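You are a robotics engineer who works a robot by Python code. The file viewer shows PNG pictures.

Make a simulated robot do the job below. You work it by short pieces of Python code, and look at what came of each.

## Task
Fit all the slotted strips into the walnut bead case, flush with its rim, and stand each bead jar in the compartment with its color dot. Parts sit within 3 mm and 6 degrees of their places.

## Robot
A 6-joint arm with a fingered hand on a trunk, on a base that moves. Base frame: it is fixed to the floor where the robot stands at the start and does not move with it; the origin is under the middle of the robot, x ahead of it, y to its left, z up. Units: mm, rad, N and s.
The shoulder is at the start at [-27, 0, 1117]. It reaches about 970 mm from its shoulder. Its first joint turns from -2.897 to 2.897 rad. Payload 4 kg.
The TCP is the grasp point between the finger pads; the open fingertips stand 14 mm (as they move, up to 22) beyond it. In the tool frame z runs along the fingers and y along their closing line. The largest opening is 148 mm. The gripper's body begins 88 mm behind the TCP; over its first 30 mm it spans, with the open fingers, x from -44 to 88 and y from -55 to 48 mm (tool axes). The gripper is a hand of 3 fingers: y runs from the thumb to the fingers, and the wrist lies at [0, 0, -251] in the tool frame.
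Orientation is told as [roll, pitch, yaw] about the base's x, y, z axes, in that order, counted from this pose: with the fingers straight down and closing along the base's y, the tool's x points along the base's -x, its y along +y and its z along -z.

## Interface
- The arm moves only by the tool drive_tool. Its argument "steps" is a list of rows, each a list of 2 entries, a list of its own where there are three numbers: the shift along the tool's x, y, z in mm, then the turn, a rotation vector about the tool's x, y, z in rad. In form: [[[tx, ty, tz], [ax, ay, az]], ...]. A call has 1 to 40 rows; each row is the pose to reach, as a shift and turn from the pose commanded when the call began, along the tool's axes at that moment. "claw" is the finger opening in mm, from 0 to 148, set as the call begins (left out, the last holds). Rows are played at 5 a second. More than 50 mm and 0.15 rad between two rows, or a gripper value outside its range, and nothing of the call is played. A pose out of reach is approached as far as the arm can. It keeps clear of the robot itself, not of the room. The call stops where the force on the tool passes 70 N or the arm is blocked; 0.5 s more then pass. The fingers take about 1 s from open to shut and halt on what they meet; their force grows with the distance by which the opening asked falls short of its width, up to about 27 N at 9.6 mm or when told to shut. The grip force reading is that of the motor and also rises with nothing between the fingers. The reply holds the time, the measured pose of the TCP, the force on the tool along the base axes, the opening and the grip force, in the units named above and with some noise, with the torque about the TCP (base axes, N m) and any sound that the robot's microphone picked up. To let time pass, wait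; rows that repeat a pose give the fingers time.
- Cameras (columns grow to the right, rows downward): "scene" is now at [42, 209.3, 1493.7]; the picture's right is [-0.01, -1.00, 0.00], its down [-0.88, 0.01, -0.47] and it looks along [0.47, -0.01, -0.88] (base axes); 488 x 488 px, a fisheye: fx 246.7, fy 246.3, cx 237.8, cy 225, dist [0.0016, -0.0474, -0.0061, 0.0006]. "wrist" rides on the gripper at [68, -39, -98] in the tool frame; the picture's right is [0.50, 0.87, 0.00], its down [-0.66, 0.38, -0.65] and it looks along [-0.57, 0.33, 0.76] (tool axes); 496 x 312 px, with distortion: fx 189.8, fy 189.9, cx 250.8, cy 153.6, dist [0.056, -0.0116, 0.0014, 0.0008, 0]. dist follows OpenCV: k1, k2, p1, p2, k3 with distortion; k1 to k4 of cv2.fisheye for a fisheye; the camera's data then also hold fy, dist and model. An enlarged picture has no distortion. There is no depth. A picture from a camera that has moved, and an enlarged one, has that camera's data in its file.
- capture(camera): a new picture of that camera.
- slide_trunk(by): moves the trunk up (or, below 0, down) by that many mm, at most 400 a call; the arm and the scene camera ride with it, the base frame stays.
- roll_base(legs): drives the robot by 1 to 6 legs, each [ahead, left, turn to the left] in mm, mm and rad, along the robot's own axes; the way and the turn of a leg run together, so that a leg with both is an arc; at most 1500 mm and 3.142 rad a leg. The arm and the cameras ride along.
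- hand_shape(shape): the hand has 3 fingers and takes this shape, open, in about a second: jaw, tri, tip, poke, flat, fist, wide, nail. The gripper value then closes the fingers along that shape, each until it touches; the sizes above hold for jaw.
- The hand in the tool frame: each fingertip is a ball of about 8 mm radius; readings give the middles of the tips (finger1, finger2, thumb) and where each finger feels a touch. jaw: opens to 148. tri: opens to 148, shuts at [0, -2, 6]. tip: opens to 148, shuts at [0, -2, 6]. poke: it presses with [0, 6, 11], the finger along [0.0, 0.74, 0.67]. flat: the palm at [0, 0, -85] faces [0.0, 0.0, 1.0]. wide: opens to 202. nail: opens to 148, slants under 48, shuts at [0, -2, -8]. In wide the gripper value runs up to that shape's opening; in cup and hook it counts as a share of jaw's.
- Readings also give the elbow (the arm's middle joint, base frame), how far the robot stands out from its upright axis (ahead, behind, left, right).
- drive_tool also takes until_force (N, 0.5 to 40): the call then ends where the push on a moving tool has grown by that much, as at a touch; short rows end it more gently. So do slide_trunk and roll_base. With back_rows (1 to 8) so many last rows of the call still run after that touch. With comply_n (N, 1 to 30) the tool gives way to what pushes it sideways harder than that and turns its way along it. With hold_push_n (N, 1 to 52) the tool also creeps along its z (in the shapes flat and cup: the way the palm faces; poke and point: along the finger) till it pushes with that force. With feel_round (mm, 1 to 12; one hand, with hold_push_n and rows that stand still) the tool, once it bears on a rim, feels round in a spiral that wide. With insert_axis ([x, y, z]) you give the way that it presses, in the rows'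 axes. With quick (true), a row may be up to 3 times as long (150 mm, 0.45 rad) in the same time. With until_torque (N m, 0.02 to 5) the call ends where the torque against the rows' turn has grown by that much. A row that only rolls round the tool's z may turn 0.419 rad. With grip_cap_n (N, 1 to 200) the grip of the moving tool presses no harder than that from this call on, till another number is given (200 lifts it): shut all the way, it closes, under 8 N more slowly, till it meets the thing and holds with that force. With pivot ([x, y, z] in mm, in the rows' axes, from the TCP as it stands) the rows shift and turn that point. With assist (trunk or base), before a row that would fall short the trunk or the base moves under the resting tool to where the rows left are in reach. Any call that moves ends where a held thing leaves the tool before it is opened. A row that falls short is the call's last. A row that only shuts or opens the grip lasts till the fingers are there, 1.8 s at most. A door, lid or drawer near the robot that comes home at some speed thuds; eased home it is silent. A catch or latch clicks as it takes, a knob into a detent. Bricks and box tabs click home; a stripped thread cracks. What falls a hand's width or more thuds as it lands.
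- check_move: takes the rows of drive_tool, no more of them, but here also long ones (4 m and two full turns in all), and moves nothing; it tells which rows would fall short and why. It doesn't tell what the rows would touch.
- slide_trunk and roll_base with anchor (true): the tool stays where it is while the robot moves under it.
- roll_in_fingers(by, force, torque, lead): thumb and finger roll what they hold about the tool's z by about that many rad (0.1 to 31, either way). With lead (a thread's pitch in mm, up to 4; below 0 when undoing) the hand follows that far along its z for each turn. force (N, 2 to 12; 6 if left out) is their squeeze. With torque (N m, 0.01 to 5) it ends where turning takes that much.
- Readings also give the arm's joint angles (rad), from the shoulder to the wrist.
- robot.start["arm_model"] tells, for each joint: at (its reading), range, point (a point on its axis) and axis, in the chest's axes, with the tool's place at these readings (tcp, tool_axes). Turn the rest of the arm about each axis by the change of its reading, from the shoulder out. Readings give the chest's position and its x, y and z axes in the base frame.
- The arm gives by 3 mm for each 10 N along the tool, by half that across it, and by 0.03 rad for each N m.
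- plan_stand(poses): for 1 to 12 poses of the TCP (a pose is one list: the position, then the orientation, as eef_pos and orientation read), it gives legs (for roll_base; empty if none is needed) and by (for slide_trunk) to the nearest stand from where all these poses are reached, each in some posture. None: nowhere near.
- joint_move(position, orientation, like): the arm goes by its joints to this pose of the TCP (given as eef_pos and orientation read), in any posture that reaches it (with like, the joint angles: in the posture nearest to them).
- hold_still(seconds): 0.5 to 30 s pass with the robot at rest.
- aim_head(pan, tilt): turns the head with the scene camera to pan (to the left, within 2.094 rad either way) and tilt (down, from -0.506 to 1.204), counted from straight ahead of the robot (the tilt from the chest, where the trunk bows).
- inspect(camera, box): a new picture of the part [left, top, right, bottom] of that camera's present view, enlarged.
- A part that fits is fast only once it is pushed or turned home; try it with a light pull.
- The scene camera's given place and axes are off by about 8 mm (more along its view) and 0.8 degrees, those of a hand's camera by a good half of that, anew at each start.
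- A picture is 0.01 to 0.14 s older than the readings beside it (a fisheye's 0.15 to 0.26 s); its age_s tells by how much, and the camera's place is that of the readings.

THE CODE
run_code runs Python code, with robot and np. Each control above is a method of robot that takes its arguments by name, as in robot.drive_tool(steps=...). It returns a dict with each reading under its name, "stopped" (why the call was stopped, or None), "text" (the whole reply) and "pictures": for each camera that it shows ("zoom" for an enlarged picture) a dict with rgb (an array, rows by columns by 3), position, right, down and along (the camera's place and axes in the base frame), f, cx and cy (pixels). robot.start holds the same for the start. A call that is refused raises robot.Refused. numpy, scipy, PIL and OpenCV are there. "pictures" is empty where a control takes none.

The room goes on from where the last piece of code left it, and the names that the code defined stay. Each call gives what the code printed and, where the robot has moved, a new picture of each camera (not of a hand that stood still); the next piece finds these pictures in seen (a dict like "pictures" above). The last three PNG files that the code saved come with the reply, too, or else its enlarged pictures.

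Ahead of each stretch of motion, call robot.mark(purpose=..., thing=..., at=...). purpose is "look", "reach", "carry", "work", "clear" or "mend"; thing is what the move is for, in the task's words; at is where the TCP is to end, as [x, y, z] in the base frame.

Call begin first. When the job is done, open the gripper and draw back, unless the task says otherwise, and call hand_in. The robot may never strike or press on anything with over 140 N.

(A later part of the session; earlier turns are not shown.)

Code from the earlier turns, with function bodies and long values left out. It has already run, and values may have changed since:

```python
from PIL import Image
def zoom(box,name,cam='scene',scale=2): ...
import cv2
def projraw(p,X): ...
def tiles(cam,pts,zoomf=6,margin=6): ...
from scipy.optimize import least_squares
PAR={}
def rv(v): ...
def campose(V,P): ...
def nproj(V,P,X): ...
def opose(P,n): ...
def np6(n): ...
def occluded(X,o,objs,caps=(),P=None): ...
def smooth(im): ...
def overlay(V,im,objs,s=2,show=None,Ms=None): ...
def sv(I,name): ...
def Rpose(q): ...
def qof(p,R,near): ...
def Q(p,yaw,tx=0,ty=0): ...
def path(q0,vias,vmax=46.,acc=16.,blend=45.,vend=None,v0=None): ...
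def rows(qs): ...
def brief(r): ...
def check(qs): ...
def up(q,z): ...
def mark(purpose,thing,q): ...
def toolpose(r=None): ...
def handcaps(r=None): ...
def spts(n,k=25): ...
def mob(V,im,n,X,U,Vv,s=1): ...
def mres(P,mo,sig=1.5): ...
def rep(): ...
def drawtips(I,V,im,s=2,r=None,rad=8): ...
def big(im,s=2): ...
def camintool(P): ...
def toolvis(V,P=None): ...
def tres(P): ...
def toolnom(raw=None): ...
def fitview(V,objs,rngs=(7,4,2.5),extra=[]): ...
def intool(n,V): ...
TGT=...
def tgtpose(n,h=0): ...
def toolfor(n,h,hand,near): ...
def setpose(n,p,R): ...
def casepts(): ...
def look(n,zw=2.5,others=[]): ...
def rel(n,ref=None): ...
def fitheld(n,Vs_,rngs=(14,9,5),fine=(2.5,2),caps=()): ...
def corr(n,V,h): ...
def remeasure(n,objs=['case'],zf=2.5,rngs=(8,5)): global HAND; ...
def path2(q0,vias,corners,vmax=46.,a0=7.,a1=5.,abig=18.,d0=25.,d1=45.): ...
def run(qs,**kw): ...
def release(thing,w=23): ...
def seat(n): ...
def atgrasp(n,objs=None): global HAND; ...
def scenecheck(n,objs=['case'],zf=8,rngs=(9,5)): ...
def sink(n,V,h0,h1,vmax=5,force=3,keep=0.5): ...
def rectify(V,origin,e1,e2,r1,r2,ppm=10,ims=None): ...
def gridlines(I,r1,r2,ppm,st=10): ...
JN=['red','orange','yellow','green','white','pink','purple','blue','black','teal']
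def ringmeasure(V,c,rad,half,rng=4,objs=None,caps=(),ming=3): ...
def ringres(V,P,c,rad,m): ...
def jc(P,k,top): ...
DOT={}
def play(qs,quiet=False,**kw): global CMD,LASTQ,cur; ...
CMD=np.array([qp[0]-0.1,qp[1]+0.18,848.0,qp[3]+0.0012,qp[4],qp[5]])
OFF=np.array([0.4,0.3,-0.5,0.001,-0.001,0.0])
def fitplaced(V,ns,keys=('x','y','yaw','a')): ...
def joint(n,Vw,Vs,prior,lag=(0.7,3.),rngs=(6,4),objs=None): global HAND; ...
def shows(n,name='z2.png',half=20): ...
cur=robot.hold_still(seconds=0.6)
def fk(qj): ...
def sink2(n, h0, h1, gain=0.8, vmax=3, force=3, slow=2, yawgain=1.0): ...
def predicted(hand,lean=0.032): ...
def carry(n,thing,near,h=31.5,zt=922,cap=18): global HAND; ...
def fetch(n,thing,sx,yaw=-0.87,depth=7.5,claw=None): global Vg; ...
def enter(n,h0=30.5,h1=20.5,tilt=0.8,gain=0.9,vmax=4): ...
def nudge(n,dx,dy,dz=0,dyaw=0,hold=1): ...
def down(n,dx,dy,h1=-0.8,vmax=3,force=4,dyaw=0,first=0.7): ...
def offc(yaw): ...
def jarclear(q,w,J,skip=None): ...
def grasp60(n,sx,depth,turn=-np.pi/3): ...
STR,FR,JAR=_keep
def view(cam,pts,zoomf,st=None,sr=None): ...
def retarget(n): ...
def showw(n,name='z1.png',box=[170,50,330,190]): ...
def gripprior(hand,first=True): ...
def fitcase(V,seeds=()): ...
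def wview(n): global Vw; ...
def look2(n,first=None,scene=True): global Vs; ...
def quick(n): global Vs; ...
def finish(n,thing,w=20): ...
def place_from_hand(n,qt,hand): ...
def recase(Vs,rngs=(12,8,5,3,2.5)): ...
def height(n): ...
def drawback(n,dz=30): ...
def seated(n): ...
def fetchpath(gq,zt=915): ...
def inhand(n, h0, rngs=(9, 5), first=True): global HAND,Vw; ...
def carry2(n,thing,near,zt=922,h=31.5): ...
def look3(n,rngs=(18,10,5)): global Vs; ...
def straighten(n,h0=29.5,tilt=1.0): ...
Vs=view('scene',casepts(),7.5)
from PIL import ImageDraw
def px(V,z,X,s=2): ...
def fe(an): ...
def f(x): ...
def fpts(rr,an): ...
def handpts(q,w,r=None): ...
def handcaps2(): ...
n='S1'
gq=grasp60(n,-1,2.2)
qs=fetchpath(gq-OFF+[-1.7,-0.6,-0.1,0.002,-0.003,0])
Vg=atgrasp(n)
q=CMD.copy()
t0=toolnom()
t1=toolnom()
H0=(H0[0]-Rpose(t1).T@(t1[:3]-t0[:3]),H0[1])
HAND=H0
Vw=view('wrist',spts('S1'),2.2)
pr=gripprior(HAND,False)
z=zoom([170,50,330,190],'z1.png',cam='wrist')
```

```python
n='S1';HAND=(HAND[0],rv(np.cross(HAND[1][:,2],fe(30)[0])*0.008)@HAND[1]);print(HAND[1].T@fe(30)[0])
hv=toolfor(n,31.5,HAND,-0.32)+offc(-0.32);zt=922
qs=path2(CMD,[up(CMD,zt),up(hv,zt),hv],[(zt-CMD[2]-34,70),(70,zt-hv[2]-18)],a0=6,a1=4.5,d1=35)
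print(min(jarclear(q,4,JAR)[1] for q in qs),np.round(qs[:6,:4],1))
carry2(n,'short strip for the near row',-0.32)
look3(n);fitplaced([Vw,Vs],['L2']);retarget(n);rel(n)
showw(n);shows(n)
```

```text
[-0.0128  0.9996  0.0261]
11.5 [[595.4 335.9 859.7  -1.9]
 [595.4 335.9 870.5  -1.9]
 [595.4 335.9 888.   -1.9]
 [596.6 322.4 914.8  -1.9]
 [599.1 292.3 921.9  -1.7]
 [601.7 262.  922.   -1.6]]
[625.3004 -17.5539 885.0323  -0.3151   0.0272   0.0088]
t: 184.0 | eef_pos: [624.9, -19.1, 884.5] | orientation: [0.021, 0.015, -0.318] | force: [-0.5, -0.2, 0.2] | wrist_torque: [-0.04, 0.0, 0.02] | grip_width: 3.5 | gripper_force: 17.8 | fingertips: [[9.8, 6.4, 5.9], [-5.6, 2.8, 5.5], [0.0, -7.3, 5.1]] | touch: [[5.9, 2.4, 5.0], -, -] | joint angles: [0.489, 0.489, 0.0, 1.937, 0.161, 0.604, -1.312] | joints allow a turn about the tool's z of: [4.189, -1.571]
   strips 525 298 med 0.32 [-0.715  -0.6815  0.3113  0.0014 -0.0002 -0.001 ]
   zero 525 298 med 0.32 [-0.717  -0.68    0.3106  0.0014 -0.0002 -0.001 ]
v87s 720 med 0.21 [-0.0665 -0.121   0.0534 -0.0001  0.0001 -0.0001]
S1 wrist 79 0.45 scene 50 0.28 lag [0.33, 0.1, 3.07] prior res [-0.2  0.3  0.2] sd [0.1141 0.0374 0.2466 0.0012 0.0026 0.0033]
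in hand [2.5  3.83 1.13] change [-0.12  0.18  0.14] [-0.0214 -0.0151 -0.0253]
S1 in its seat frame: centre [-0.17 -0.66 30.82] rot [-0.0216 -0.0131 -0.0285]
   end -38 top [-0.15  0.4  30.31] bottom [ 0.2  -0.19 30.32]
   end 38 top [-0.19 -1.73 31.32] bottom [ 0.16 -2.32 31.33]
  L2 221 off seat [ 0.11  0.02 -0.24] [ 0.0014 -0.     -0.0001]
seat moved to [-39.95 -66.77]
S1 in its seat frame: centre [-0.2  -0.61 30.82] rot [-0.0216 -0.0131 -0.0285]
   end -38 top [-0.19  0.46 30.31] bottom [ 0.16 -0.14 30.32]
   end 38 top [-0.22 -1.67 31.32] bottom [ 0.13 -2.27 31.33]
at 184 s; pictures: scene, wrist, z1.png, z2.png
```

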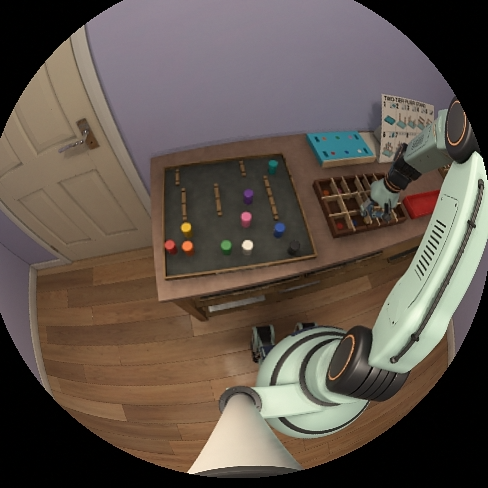

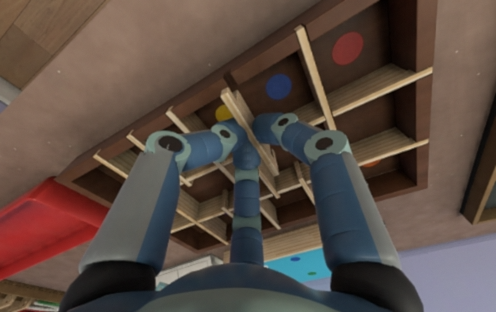

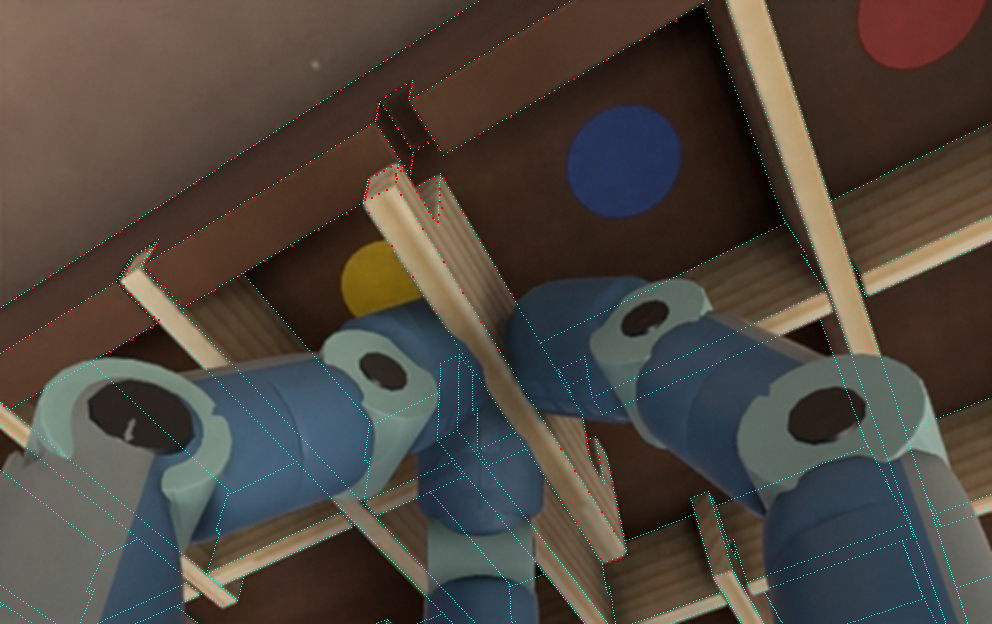

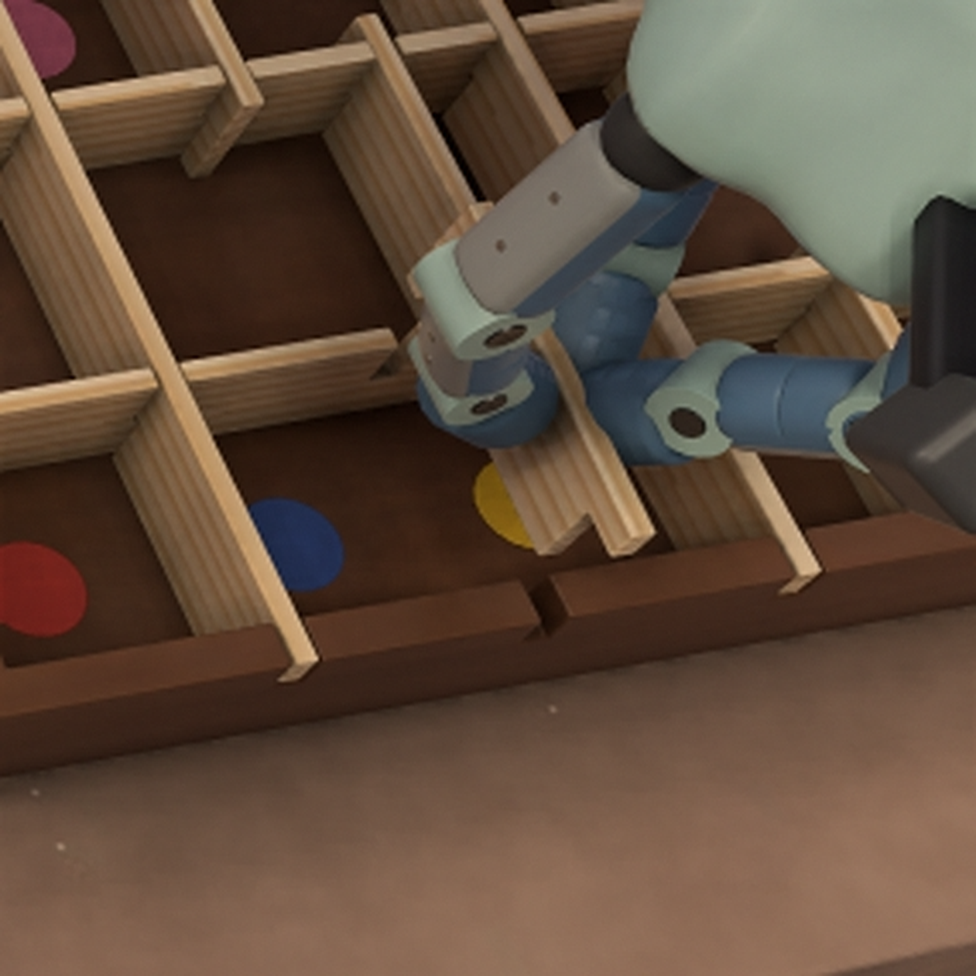

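```python
TGT['S1']=(TGT['S1'][0],TGT['S1'][1]+0.1,TGT['S1'][2])
straighten('S1',h0=29.3,tilt=0.9);look3('S1',rngs=(6,4));showw('S1')
```

```text
t: 184.7 | eef_pos: [626.1, -18.0, 884.0] | orientation: [0.02, 0.036, -0.285] | force: [-0.4, -0.8, -0.3] | wrist_torque: [-0.01, -0.01, 0.0] | grip_width: 3.5 | gripper_force: 18.3 | fingertips: [[9.8, 6.4, 5.9], [-5.6, 2.8, 5.5], [0.0, -7.3, 5.1]] | touch: [[5.7, 3.1, 4.6], -, -] | joint angles: [0.49, 0.503, 0.0, 1.918, 0.169, 0.634, -1.353] | joints allow a turn about the tool's z of: [4.363, -1.571]
   strips 544 303 med 0.34 [ 0.0019 -0.5744 -0.1779 -0.      0.0024  0.001 ]
   zero 543 303 med 0.33 [-0.0028 -0.5709 -0.1773 -0.      0.0024  0.001 ]
v89s 715 med 0.21 [-0.029  -0.1224  0.0485 -0.0001  0.0001 -0.0001]
S1 wrist 81 0.33 scene 57 0.44 lag [0.15, -1.04, -0.87] prior res [ 0. -0. -0.] sd [0.1042 0.0325 0.2295 0.0011 0.0024 0.0032]
in hand [2.5  3.82 1.09] change [ 0.   -0.02 -0.04] [-0.0003 -0.0008 -0.0017]
S1 in its seat frame: centre [ 0.91  0.22 29.27] rot [-0.0029 -0.0045  0.0013]
   end -38 top [ 0.91  0.17 29.1 ] bottom [ 1.03  0.09 29.1 ]
   end 38 top [ 0.91  0.27 29.43] bottom [ 1.03  0.19 29.43]
at 185 s; pictures: scene, wrist, z1.png
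```

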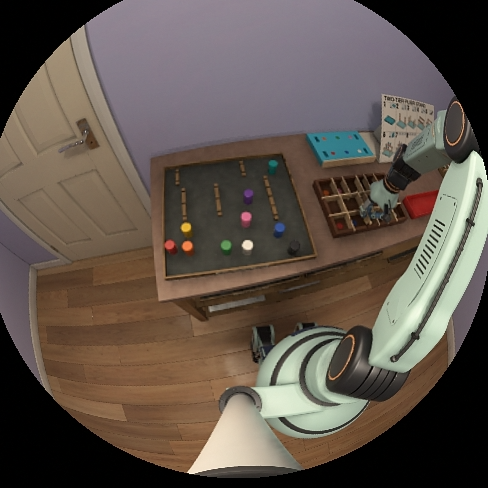

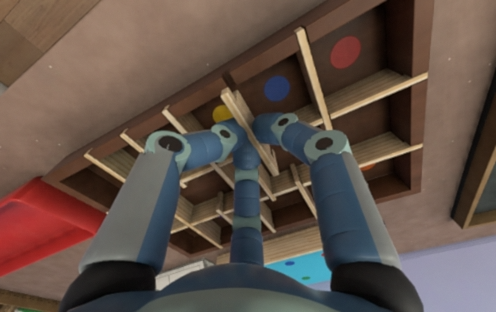

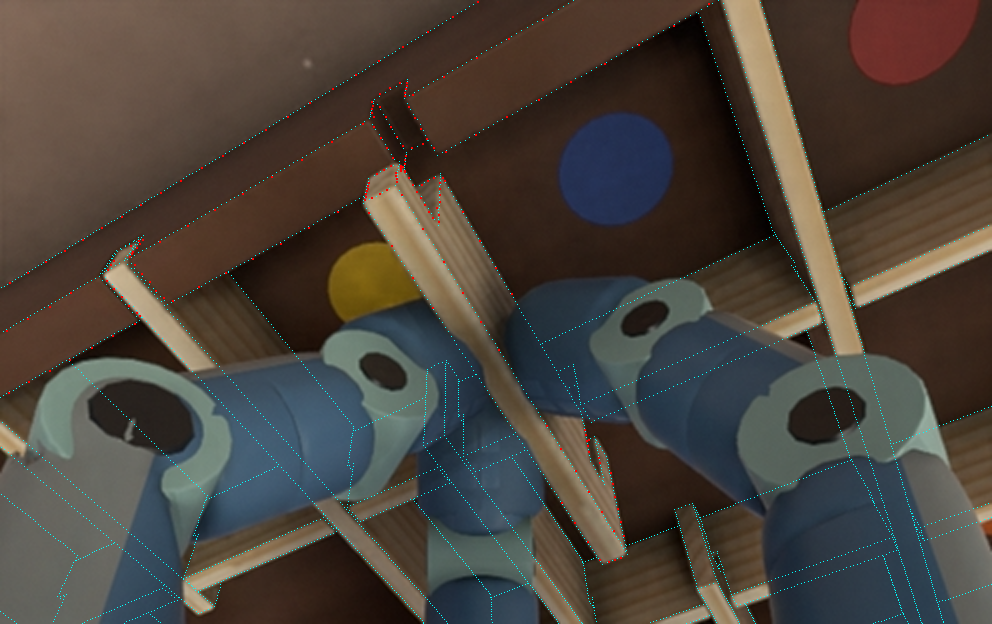

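```python
down('S1',-0.6,-0.1,h1=15.8,first=0.8,force=3)
quick('S1');showw('S1')
```

```text
t: 186.4 | eef_pos: [624.7, -18.2, 870.3] | orientation: [0.023, 0.039, -0.286] | force: [0.1, 1.0, -0.3] | wrist_torque: [-0.02, 0.0, 0.0] | grip_width: 3.5 | gripper_force: 18.0 | fingertips: [[9.8, 6.4, 5.9], [-5.6, 2.8, 5.5], [0.0, -7.3, 5.1]] | touch: [[5.9, 2.9, 4.9], -, -] | joint angles: [0.489, 0.529, 0.0, 1.922, 0.176, 0.604, -1.36] | joints allow a turn about the tool's z of: [4.363, -1.571]
   strips 531 283 med 0.36 [ 0.3587 -0.4635 -0.8539  0.0002  0.001   0.0006]
   zero 531 282 med 0.36 [ 0.3594 -0.4676 -0.8526  0.0002  0.001   0.0006]
held outline px: median 0.35, 70% 0.57
S1 in its seat frame: centre [ 0.03  0.31 16.11] rot [-0.0022 -0.0038  0.0017]
   end -38 top [ 0.03  0.24 15.97] bottom [ 0.13  0.18 15.97]
   end 38 top [ 0.03  0.37 16.25] bottom [ 0.13  0.31 16.25]
at 186 s; pictures: scene, wrist, z1.png
```

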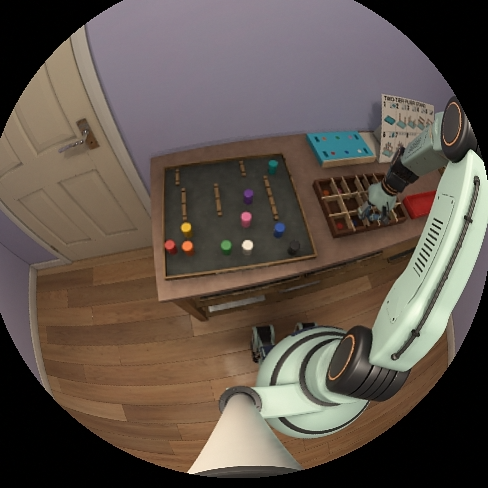

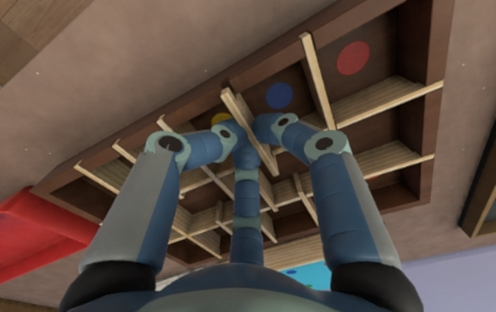

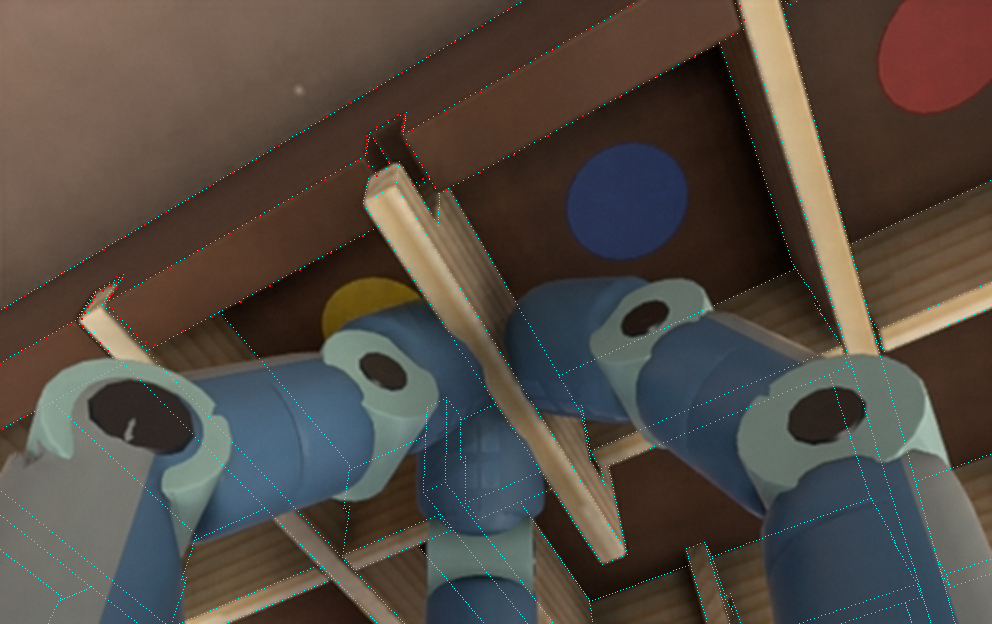

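```python
mark('work','short strip for the near row',up(CMD,CMD[2]-16.3))
down('S1',-0.05,-0.2,h1=-0.2,first=1.5,force=3.5)
quick('S1');showw('S1');shows('S1')
```

```text
t: 188.3 | eef_pos: [623.2, -18.9, 855.5] | orientation: [0.024, 0.037, -0.286] | force: [-0.3, -0.2, 2.2] | wrist_torque: [-0.01, 0.03, -0.03] | grip_width: 3.5 | gripper_force: 17.5 | fingertips: [[9.8, 6.4, 5.9], [-4.5, 2.3, 6.0], [0.0, -7.3, 5.1]] | touch: [[6.2, 3.2, 5.4], -, -] | joint angles: [0.487, 0.562, 0.0, 1.922, 0.185, 0.571, -1.368] | joints allow a turn about the tool's z of: [4.363, -1.571]
   strips 476 251 med 0.36 [-0.5026  1.0106  0.7858  0.0002  0.0002  0.0006]
   zero 476 250 med 0.36 [-0.5028  1.015   0.7833  0.0002  0.0002  0.0006]
held outline px: median 0.69, 70% 0.82
S1 in its seat frame: centre [-0.25  0.32  0.18] rot [-0.003  -0.0039  0.0016]
   end -38 top [-0.25  0.26  0.04] bottom [-0.14  0.17  0.04]
   end 38 top [-0.25  0.37  0.33] bottom [-0.14  0.29  0.33]
at 188 s; pictures: scene, wrist, z1.png, z2.png
```

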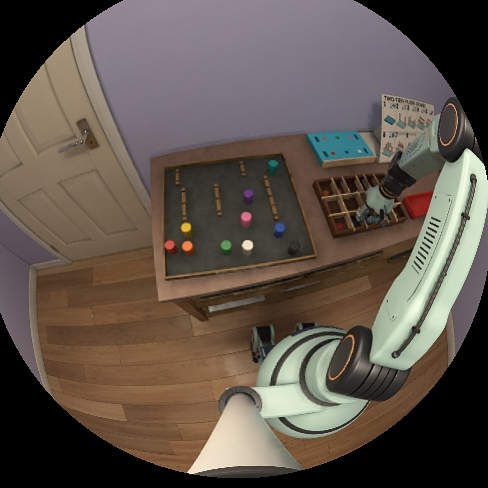

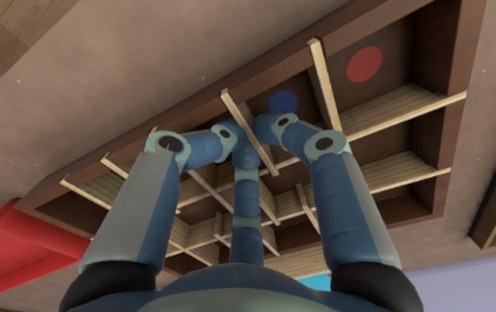

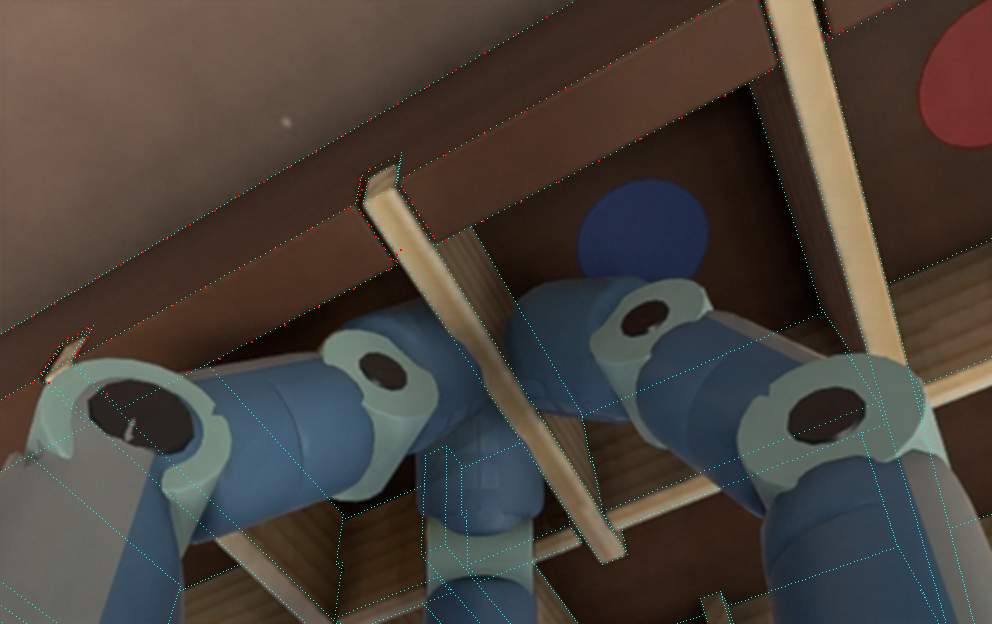

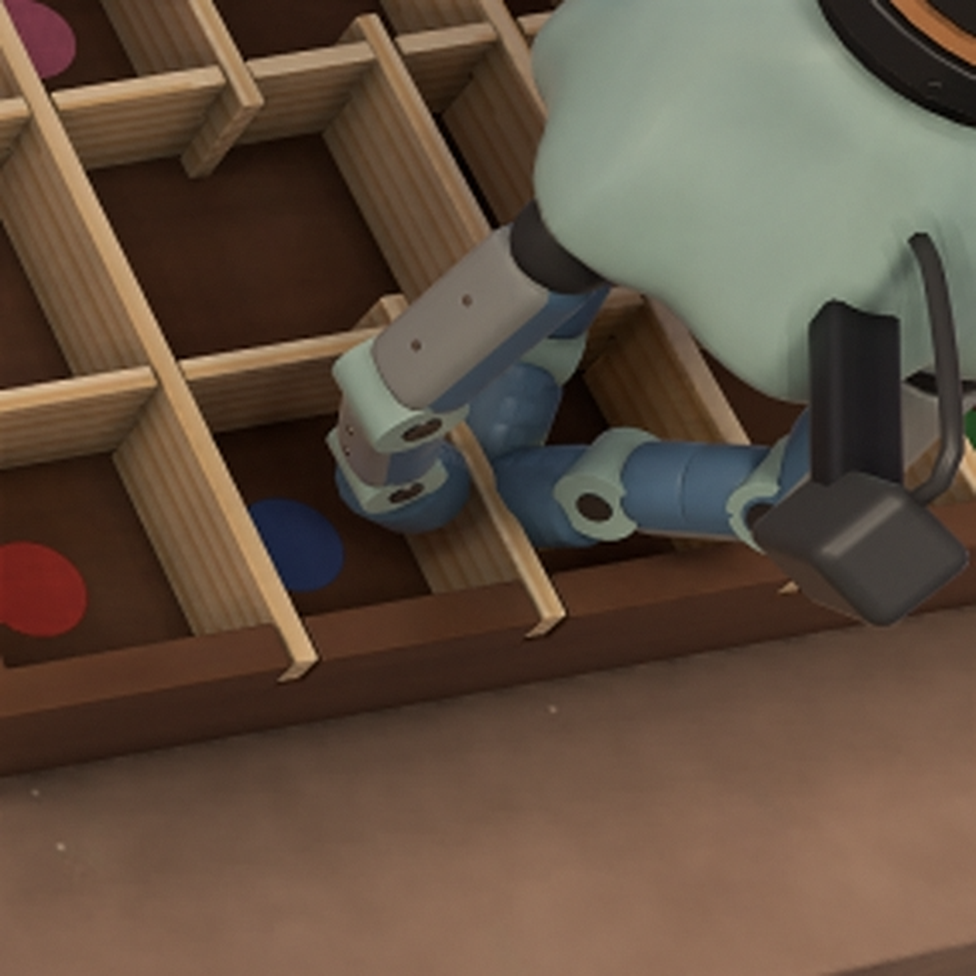

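```python
finish('S1','short strip for the near row',w=14)
brief(cur)
tips=np.array(cur['fingertips']);assert cur['gripper_force']<3 and np.linalg.norm(tips[0,:2])>14
r=play(path(CMD,[up(CMD,CMD[2]+30)],vmax=14,acc=5,v0=3,vend=8))
print(seated('S1'))
Vs=view('scene',casepts(),7.5);recase(Vs)
shows('S1',half=50)
```

```text
t: 189.2 | eef_pos: [623.2, -19.5, 854.0] | orientation: [0.024, 0.037, -0.286] | force: [-0.4, 0.1, 0.0] | mean force: [-0.19, -0.3, 2.12] | wrist_torque: [-0.03, -0.02, 0.02] | grip_width: 12.3 | gripper_force: 0.0 | fingertips: [[12.9, 8.3, 5.9], [-8.2, 2.4, 4.8], [0.2, -12.0, 4.7]] | touch: [-, [-27.0, 16.8, -1.9], -] | joint angles: [0.487, 0.562, 0.0, 1.923, 0.185, 0.567, -1.37] | joints allow a turn about the tool's z of: [4.363, -1.571]
t: 190.4 | eef_pos: [623.5, -18.6, 883.4] | orientation: [0.024, 0.037, -0.286] | force: [0.0, -0.7, -0.4] | wrist_torque: [-0.01, 0.02, -0.02] | grip_width: 13.5 | gripper_force: 0.0 | fingertips: [[12.9, 8.3, 5.9], [-13.4, 7.0, 6.9], [0.2, -14.8, 6.5]] | joint angles: [0.492, 0.501, 0.0, 1.923, 0.169, 0.628, -1.354] | joints allow a turn about the tool's z of: [4.363, -1.571]
   strips 533 307 med 0.33 [-0.815   0.9271 -0.7299 -0.0003  0.0025  0.0002]
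   zero 531 306 med 0.33 [-0.8175  0.9276 -0.7278 -0.0003  0.0025  0.0002]
S1 outline at seat: px median 0.91 of 19
True
case moved [ 0.1   0.01 -0.  ] -0.0 med 0.22941528010255427
at 190 s; pictures: scene, wrist, z2.png
```

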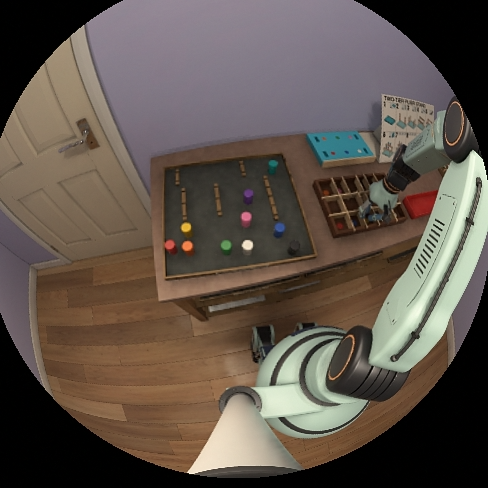

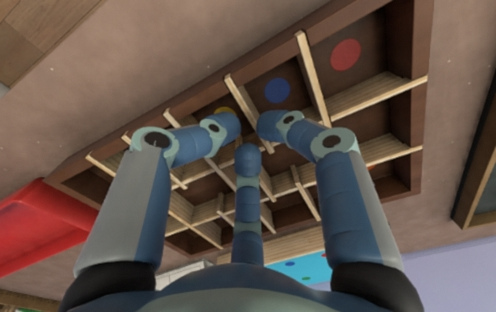

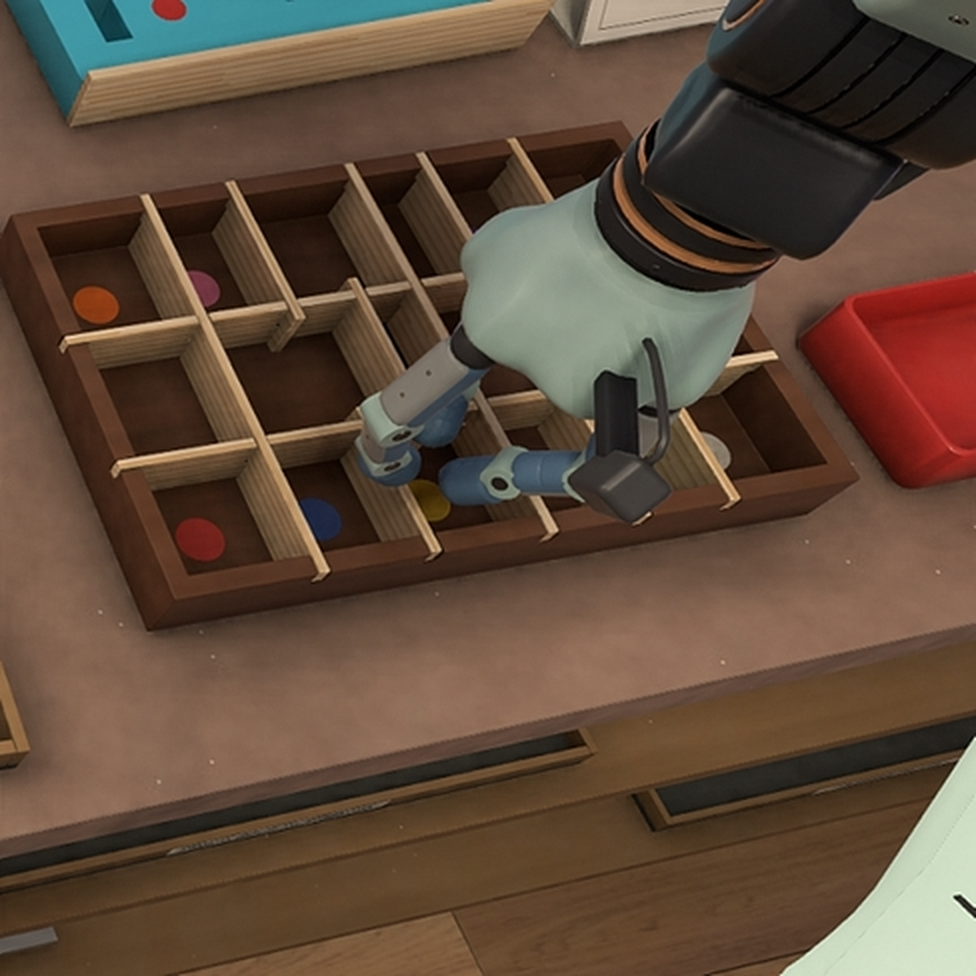

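```python
print({k:round(PAR[k],2) for k in ('jar_R','jar_r','jar_h','jar_z0')},JN)
an=np.linspace(0,2*np.pi,12,endpoint=False);RING=np.stack([np.cos(an),np.sin(an),0*an],1)
def jpts(ks): return np.vstack([JAR[k]+15*RING+[0,0,dz] for k in ks for dz in (0,-45)])
Vj=view('scene',np.vstack([jpts(JN),casepts()]),7.5);fitview(Vj,['case'],(4,2.5))
for k in JN:
    c=JAR[k].copy()
    for rng in (6,3):
        m=ringmeasure(Vj,c,PAR['jar_R'],'far',rng,objs=[])
        m2=ringmeasure(Vj,c,PAR['jar_R']-0.3,'near',min(rng,3),objs=[],ming=2)
        r=least_squares(lambda x:np.concatenate([ringres(Vj,PAR,np.array([*x,c[2]]),PAR['jar_R'],m)]),c[:2],loss='cauchy');c[:2]=r.x
    print(k,np.round(JAR[k],1),np.round(c-JAR[k],2),len(m),round(float(np.median(abs(r.fun))),2))
u=projraw(Vj['raw'],jpts(JN));lo,hi=u.min(0),u.max(0);c=(lo+hi)/2;h=max(hi-lo)/2+8
z=zoom([int(c[0]-h),int(c[1]-h),int(c[0]+h),int(c[1]+h)],'z1.png')
u=projraw(Vj['raw'],tgtpose('S5')[0])[0];z=zoom([int(u[0]-55),int(u[1]-85),int(u[0]+75),int(u[1]+45)],'z2.png')
```

```text
{'jar_R': 14.67, 'jar_r': 13.73, 'jar_h': 45.48, 'jar_z0': 823.47} ['red', 'orange', 'yellow', 'green', 'white', 'pink', 'purple', 'blue', 'black', 'teal']
v94s 711 med 0.26 [-0.1435 -0.1353  0.0915  0.0004  0.0002  0.0004]
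red [231.8 452.8 869. ] [0.46 0.33 0.  ] 30 0.15
orange [255.8 407.1 869. ] [0.35 0.13 0.  ] 30 0.14
yellow [301.2 444.4 869. ] [0.24 0.04 0.  ] 30 0.18
green [312.9 315.3 869. ] [-0.21  0.14  0.  ] 30 0.55
white [344.  264.5 869. ] [0.16 0.36 0.  ] 30 0.1
pink [420.6 313.1 869. ] [0.19 0.21 0.  ] 30 0.1
purple [495.7 347.6 869. ] [ 0.08 -0.23  0.  ] 30 0.21
blue [438.4 212.  869. ] [ 0.17 -0.07  0.  ] 30 0.17
black [409.6 149.6 869. ] [ 0.12 -0.14  0.  ] 30 0.16
teal [649.1 337.8 869. ] [ 0.29 -0.34  0.  ] 30 0.15
at 190 s; pictures: z1.png, z2.png
```

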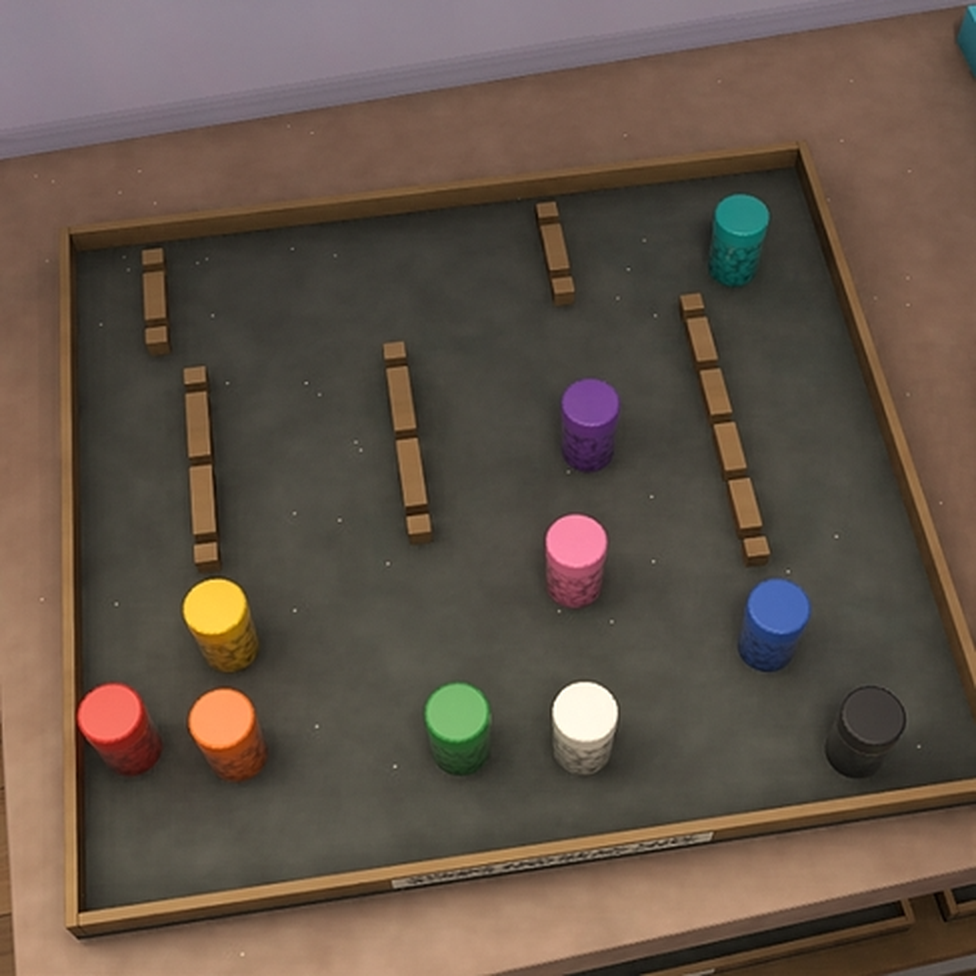

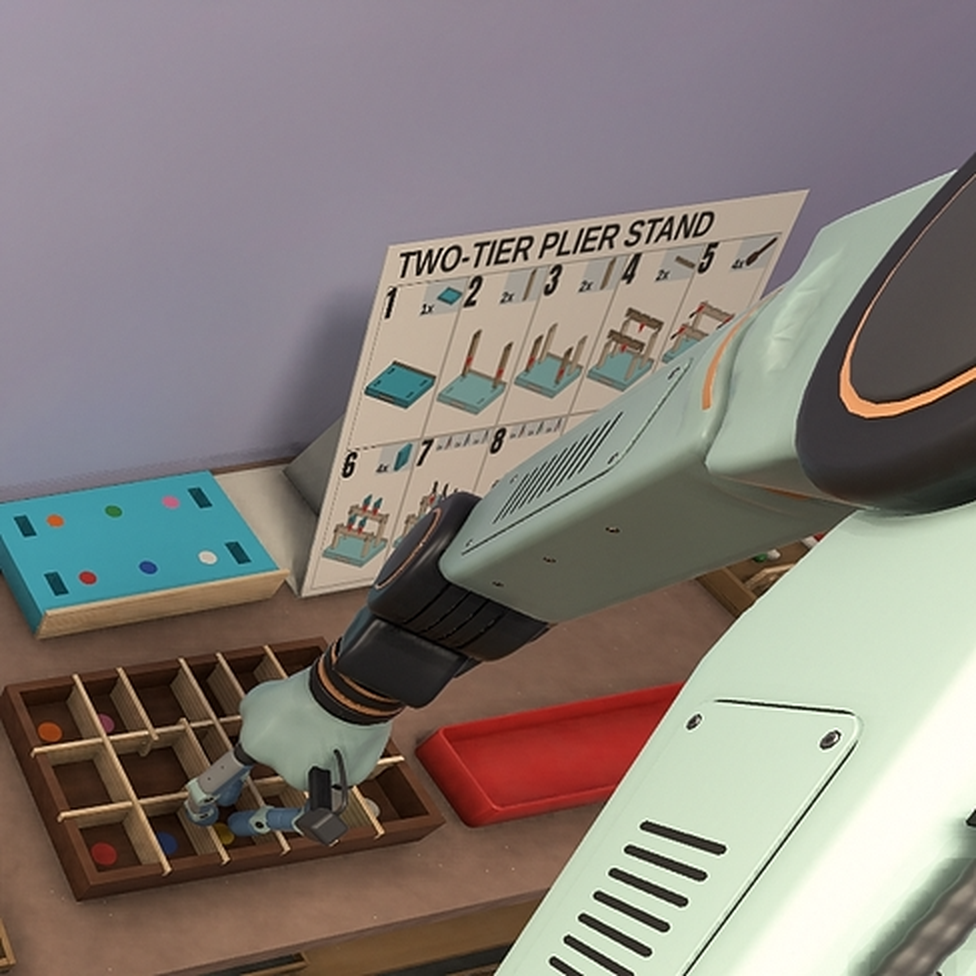

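```python
import functools
def dotp(k,top=True):
    p,R=opose(PAR,'case');return p+R@[DOT[k][0],DOT[k][1],-PAR['c_D']+(PAR['jar_h'] if top else 0)]
print({k:np.round(dotp(k),1) for k in JN})
YS=np.arange(-1.75,0.61,np.pi/24);nJ=len(JN)
CP=np.full((nJ,len(YS),nJ),99.);CC=CP.copy()
for i,k in enumerate(JN):
    for a,y in enumerate(YS):
        for j,l in enumerate(JN):
            if i!=j:
                CP[i,a,j]=jarclear(Q(JAR[k]+[0,0,1],y),43,{l:JAR[l]})[1];CC[i,a,j]=jarclear(Q(dotp(k)+[0,0,1],y),39,{l:dotp(l)})[1]
def pen(c): return np.where(c<4,50,0)+np.maximum(14-c,0)**2*0.06
dY=abs(YS[:,None]-YS[None,:])
def trav(a,b,dy): return np.maximum(np.linalg.norm(a[:2]-b[:2])/46,dy/0.14)+1.0*dy+0.5*dy**2
best={}
for i,k in enumerate(JN): pass
def step(mask,i,cost_prev,prevp,prevY):
    rem=[j for j in range(nJ) if not mask>>j&1 and j!=i];pl=[j for j in range(nJ) if mask>>j&1]
    cp=CP[i][:,rem].min(1) if rem else np.full(len(YS),99.);cc=CC[i][:,pl].min(1) if pl else np.full(len(YS),99.)
    A=cost_prev[:,None]+trav(prevp,JAR[JN[i]],abs(prevY[:,None]-YS[None,:]));ia=A.argmin(0);a=A.min(0)+pen(cp)
    Bm=a[:,None]+trav(JAR[JN[i]],DP_[i],dY);ib=Bm.argmin(0);return Bm.min(0)+pen(cc),ib,ia,cp,cc
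DP_=[dotp(k) for k in JN]
St={}
for i in range(nJ):
    c,ib,ia,cp,cc=step(0,i,np.zeros(1),CMD[:3],np.array([CMD[3]]));St[(1<<i,i)]=(c,[(None,0,ib[b]) for b in range(len(YS))])
for mask in range(1,1<<nJ):
    for l in range(nJ):
        if (mask,l) not in St: continue
        for i in range(nJ):
            if mask>>i&1: continue
            c,ib,ia,cp,cc=step(mask,i,St[(mask,l)][0],DP_[l],YS);key=(mask|1<<i,i)
            if key not in St: St[key]=(c,[(l,ia[ib[b]],ib[b]) for b in range(len(YS))])
            else:
                c0,bk=St[key]
                for b in np.where(c<c0)[0]: bk[b]=(l,ia[ib[b]],ib[b])
                St[key]=(np.minimum(c,c0),bk)
mask=(1<<nJ)-1;l=min(range(nJ),key=lambda l:St[(mask,l)][0].min());b=St[(mask,l)][0].argmin();print(St[(mask,l)][0].min());PLAN=[]
while l is not None:
    pl,pb,a=St[(mask,l)][1][b];mask&=~(1<<l);_,_,_,cp,cc=step(mask,l,np.zeros(1),CMD[:3],np.array([0.]))
    PLAN.insert(0,(JN[l],round(float(YS[a]),3),round(float(YS[b]),3),cp[a],cc[b]));l,b=pl,pb
for p_ in PLAN: print(p_)
```

```text
{'red': array([568.1,  46.4, 871.3]), 'orange': array([666.8, 133. , 871.3]), 'yellow': array([640.2, -35.7, 871.3]), 'green': array([ 700.8, -104.9,  871.3]), 'white': array([ 732. , -140.3,  871.3]), 'pink': array([701.3,  94.1, 871.3]), 'purple': array([797.8, -15.6, 871.3]), 'blue': array([605.2,   4.3, 871.3]), 'black': array([830.9, -53.3, 871.3]), 'teal': array([779.9, -98.3, 871.3])}
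203.08597254650084
('black', -0.179, -0.179, np.float64(26.1), np.float64(99.0))
('pink', -0.179, -0.179, np.float64(17.9), np.float64(147.3))
('yellow', -0.048, 0.083, np.float64(14.5), np.float64(82.7))
('white', 0.213, 0.083, np.float64(15.6), np.float64(62.9))
('blue', -0.048, -0.179, np.float64(89.6), np.float64(17.4))
('green', -0.31, -0.31, np.float64(41.5), np.float64(16.6))
('red', -0.31, -0.31, np.float64(12.6), np.float64(24.0))
('orange', -0.31, -0.31, np.float64(177.3), np.float64(20.5))
('purple', -0.31, -0.31, np.float64(83.8), np.float64(18.9))
('teal', -0.31, -0.31, np.float64(99.0), np.float64(13.4))
at 190 s; pictures: none, as the robot has not moved
```

```python
JH_=PAR['jar_h'];JR=PAR['jar_R'];Jr=PAR['jar_r'];FC=np.array([0.1,0.6,0]);JDONE=[]
def jarcaps(skip=None): return [(JAR[k]-[0,0,4],JAR[k]-[0,0,38],17.5) for k in JN if k!=skip]
def jgrasp(k,yaw):
    q=Q(JAR[k]+[0,0,0.8],yaw);q[:3]-=Rpose(q)@FC;return q
JOFF=np.array([0,-0.55,0.85,0.001,-0.002,0])
def jfetchpath(k,yaw,q0=None,zt=908):
    q0=CMD if q0 is None else q0;q=jgrasp(k,yaw)+JOFF;d=zt-q0[2]
    return path2(q0,[up(q0,zt),up(q,zt),q],[(max(d-12,2) if d>30 else d-2,60),(60,zt-q[2]-19)],a0=7 if d>30 else 12,a1=5,d1=25)
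def jplaceq(k,yaw,JHd,h):
    # JHd: top centre and up axis of the jar in the tool frame
    R=Rpose(Q([0,0,0],yaw));upv=opose(PAR,'case')[1][:,2];ax=np.cross(R@JHd[1],upv)
    if np.linalg.norm(ax)>0.012: R=rv(ax)@R
    return qof(dotp(k,False)+[0,0,h]-R@(JHd[0]-JH_*JHd[1]),R,yaw)
def jcarrypath(k,yaw,JHd,h=3.5,q0=None,zt=936):
    q0=CMD if q0 is None else q0;q=jplaceq(k,yaw,JHd,h)+offc(yaw)
    return path2(q0,[up(q0,zt),up(q,zt),q],[(zt-q0[2]-26,60),(60,zt-(q[2]-h)-37)],a0=6,a1=4.5,d1=35)
def dense(q0,qs,n=6): A=np.vstack([q0,qs]);return np.vstack([a+(b-a)*t for a,b in zip(A[:-1],A[1:]) for t in np.linspace(0,1,n,endpoint=False)]+[A[-1]])
def heldclear(D,J,k):
    res={}
    for l,c in J.items():
        if l!=k: res[l]=float(np.min(np.hypot(np.maximum(np.linalg.norm(D[:,:2]-c[:2],axis=1)-29.4,0),np.maximum(D[:,2]-47-c[2],0))))
    l=min(res,key=res.get);return l,round(res[l],1)
def pathclear(D,w,J,skip=None): return min((jarclear(q,w,J,skip) for q in D),key=lambda t:t[1])
J0={k:v.copy() for k,v in JAR.items()};q0=CMD.copy();JH0=(np.array([0.1,0.6,0.3]),np.array([0,0,-1.]));prev=None
for k,yp,yc,_,_ in PLAN:
    a=jfetchpath(k,yp,q0);D=dense(q0,a);c1=pathclear(D,43,J0);c2=pathclear(D,43,{l:v for l,v in J0.items() if l not in (k,prev)})
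    b=jcarrypath(k,yc,JH0,q0=a[-1]);E=dense(a[-1],b);c3=heldclear(E,J0,k);c4=pathclear(E,30,J0,k)
    lat=np.linalg.norm(E[:,:2]-E[-1,:2],axis=1);m=(E[:,2]-46<857)&(np.arange(len(E))>len(E)/2);lat0=np.linalg.norm(E[:,:2]-E[0,:2],axis=1);m0=(E[:,2]-46<848)&(np.arange(len(E))<len(E)/2)
    print(k,len(a),len(b),c1,c2,c3,c4,'lateral low: %.1f %.1f'%(lat0[m0].max(),lat[m].max()),check(np.vstack([a[-1],b[len(b)//2],up(b[-1],936),b[-1]]))[:60])
    J0[k]=dotp(k);q0=b[-1].copy();q0[2]-=3.5;prev=k
```

```text
black 12 18 ('black', 5.6) ('blue', 27.2) ('blue', 40.4) ('blue', 28.4) lateral low: 0.3 0.0 every row is in reach
pink 19 16 ('black', 5.1) ('purple', 18.7) ('blue', 43.7) ('purple', 23.1) lateral low: 0.1 0.3 every row is in reach
yellow 18 21 ('pink', 5.1) ('red', 14.4) ('blue', 20.0) ('red', 17.3) lateral low: 0.2 0.4 every row is in reach
white 16 20 ('yellow', 4.9) ('green', 16.8) ('yellow', 17.7) ('green', 18.1) lateral low: 0.3 0.0 every row is in reach
blue 17 14 ('white', 4.9) ('yellow', 21.2) ('yellow', 24.1) ('yellow', 17.3) lateral low: 0.1 0.3 every row is in reach
green 16 21 ('blue', 5.1) ('yellow', 16.9) ('yellow', 17.2) ('white', 16.0) lateral low: 0.2 0.3 every row is in reach
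red 22 20 ('green', 5.2) ('orange', 12.3) ('orange', 10.5) ('orange', 12.7) lateral low: 0.2 0.3 every row is in reach
orange 17 19 ('red', 5.2) ('blue', 23.6) ('pink', 22.8) ('pink', 20.1) lateral low: 0.2 0.3 every row is in reach
purple 13 19 ('orange', 5.2) ('pink', 20.2) ('pink', 17.7) ('black', 18.5) lateral low: 0.1 0.2 every row is in reach
teal 15 18 ('purple', 5.1) ('black', 18.6) ('pink', 17.7) ('white', 16.5) lateral low: 0.2 0.4 every row is in reach
at 190 s; pictures: scene, wrist
```

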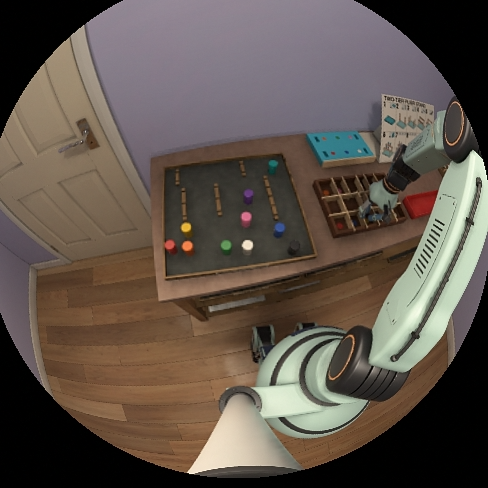

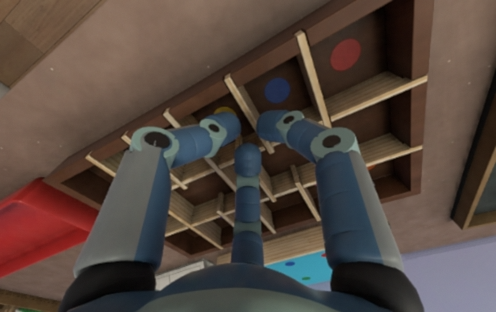

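```python
def jview(k,extra=None,zf=4.5):
    P_=np.vstack([JAR[k]+15*RING+[0,0,dz] for dz in (0,-20,-45)])
    V=view('wrist',P_ if extra is None else np.vstack([extra,P_]),2.2);V['ims']+=tiles('wrist',P_,zf)['ims'];V['caps']=V['caps2'];return V
def sidemeasure(V,ct,cb,rad,hs,rng,objs,caps=(),ming=2):
    o,R=campose(V,PAR);out=[]
    for hh in hs:
        c=ct+(cb-ct)*hh/JH_;d=(c-o)[:2];D=np.linalg.norm(d);a0=np.arctan2(d[1],d[0])
        for sg in (-1,1):
            a_=a0+sg*(np.pi/2+np.arcsin(rad/D));E=np.array([np.cos(a_),np.sin(a_),0]);X=(c+rad*E)[None]
            if occluded(X+E*0.5,o,objs,list(caps)+V['caps'])[0]: continue
            q=nproj(V,PAR,X)[0][0];tq=nproj(V,PAR,X+[0,0,.1])[0][0]-q;tq/=np.linalg.norm(tq);nq=np.array([-tq[1],tq[0]])
            cand=[im for im in V['ims'] if rng+4<q[0]*im['f']+im['cx']<im['rgb'].shape[1]-rng-5 and rng+4<q[1]*im['f']+im['cy']<im['rgb'].shape[0]-rng-5]
            if not cand: continue
            im=max(cand,key=lambda m:m['f']);f=im['f'];ss=np.arange(-rng-1,rng+1.01,.5);G=q*f+[im['cx'],im['cy']]+ss[:,None]*nq
            S=cv2.remap(smooth(im),G[None,:,0].astype(np.float32),G[None,:,1].astype(np.float32),cv2.INTER_LINEAR)[0];g=np.linalg.norm(S[2:]-S[:-2],axis=1);j=g.argmax()
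            if 0<j<len(g)-1 and g[j]>ming: out.append((*E,*(q+nq*(ss[j+1]+.25*(g[j-1]-g[j+1])/(g[j-1]-2*g[j]+g[j+1]))/f),*nq,f,hh))
    return np.array(out).reshape(-1,9)
def jfit(V,k,ct,axis=None,sxy=2.,sz=0.7,st=0.003,rngs=(16,9,5,3),objs=(),bottom=True):
    axis=np.array([0,0,1.]) if axis is None else axis;x0=np.array([*ct,axis[0],axis[1]]);x=x0.copy();objs=list(objs);caps=jarcaps(k)
    def geo_(x): a=np.array([x[3],x[4],1.]);a/=np.linalg.norm(a);return x[:3],x[:3]-JH_*a,a
    def tilt(m,a): m=m.copy();m[:,2]=-(m[:,:2]@a[:2]);return m
    for rng in rngs:
        t,b,a=geo_(x)
        mt=ringmeasure(V,t,JR,'far',rng,objs=objs,caps=caps,ming=1.5);mn=ringmeasure(V,t,JR-0.25,'near',min(rng,9),objs=objs,caps=caps,ming=1.5)
        mb=ringmeasure(V,b,Jr,'near',rng,objs=objs,caps=caps,ming=1.5) if bottom else np.zeros((0,8))
        ms=sidemeasure(V,t,b,Jr,np.arange(15,44,2.),rng,objs,caps,1.5)
        def f(x):
            t,b,a=geo_(x);sg=max(1,rng/3)
            es=((nproj(V,PAR,t-ms[:,8:9]*a+Jr*ms[:,:3])[0]-ms[:,3:5])*ms[:,5:7]).sum(1)*ms[:,7] if len(ms) else []
            return np.concatenate([np.concatenate([ringres(V,PAR,t,JR,tilt(mt,a)) if len(mt) else [],0.6*ringres(V,PAR,t,JR-0.25,tilt(mn,a)) if len(mn) else [],0.7*ringres(V,PAR,b,Jr,tilt(mb,a)) if len(mb) else [],es])/sg,(x-x0)/[sxy,sxy,sz,st,st]])
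        r=least_squares(f,x,loss='cauchy',x_scale=[1,1,1,.02,.02]);x=r.x
    t,b,a=geo_(x);print(' ',k,'pts',len(mt),len(mn),len(mb),len(ms),'med %.2f'%np.median(abs(r.fun[:-5])) if len(r.fun)>5 else '', 'moved',np.round(t-ct,2),'axis',np.round(a[:2],3))
    V['jm']=np.vstack([mt[:,3:5],mn[:,3:5],mb[:,3:5],ms[:,3:5]]);return t,a
def jshow(V,t,a,name='z1.png',box=[180,60,320,170]):
    z=zoom(box,name,cam='wrist');im=Image.open(name).convert('RGB');d=ImageDraw.Draw(im);an=np.linspace(0,2*np.pi,60);E=np.stack([np.cos(an),np.sin(an),0*an],1);E[:,2]=-E[:,:2]@a[:2]
    for c,r_ in ((t,JR),(t-JH_*a,Jr)):
        for u in px(V,z,c+r_*E)[0]: d.ellipse([u[0]-1,u[1]-1,u[0]+1,u[1]+1],fill='cyan')
    for q in V['jm']:
        u=(q*z['f']+[z['cx'],z['cy']])*2+.5;d.ellipse([u[0]-1,u[1]-1,u[0]+1,u[1]+1],fill='red')
    im.save(name)
def jfetch(k,yaw):
    global Vg,JHd
    mark('reach',k+' bead jar',jgrasp(k,yaw));qs=jfetchpath(k,yaw);run(qs,claw=44)
    Vg=jview(k);t,a=jfit(Vg,k,JAR[k]);pT,RT=toolvis(Vg);JHd=(RT.T@(t-pT),RT.T@a);print('jar top in tool',np.round(JHd[0],2));jshow(Vg,t,a)
jfetch('black',-0.18)
```

```text
t: 193.1 | eef_pos: [409.9, 148.4, 870.2] | orientation: [0.002, 0.0, -0.185] | force: [-0.2, 0.4, -0.5] | wrist_torque: [0.03, 0.01, 0.01] | grip_width: 43.9 | gripper_force: 0.1 | fingertips: [[25.5, 15.0, 6.5], [-25.4, 15.3, 6.2], [0.3, -30.4, 5.5]] | joint angles: [-0.136, 0.293, 0.0, 2.419, -0.066, 0.288, -0.63] | joints allow a turn about the tool's z of: [3.665, -2.443]
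  black pts 30 17 22 25 med 0.68 moved [-0.48  0.45 -0.42] axis [-0.005 -0.007]
jar top in tool [-0.06  2.34  0.95]
at 193 s; pictures: scene, wrist, z1.png
```

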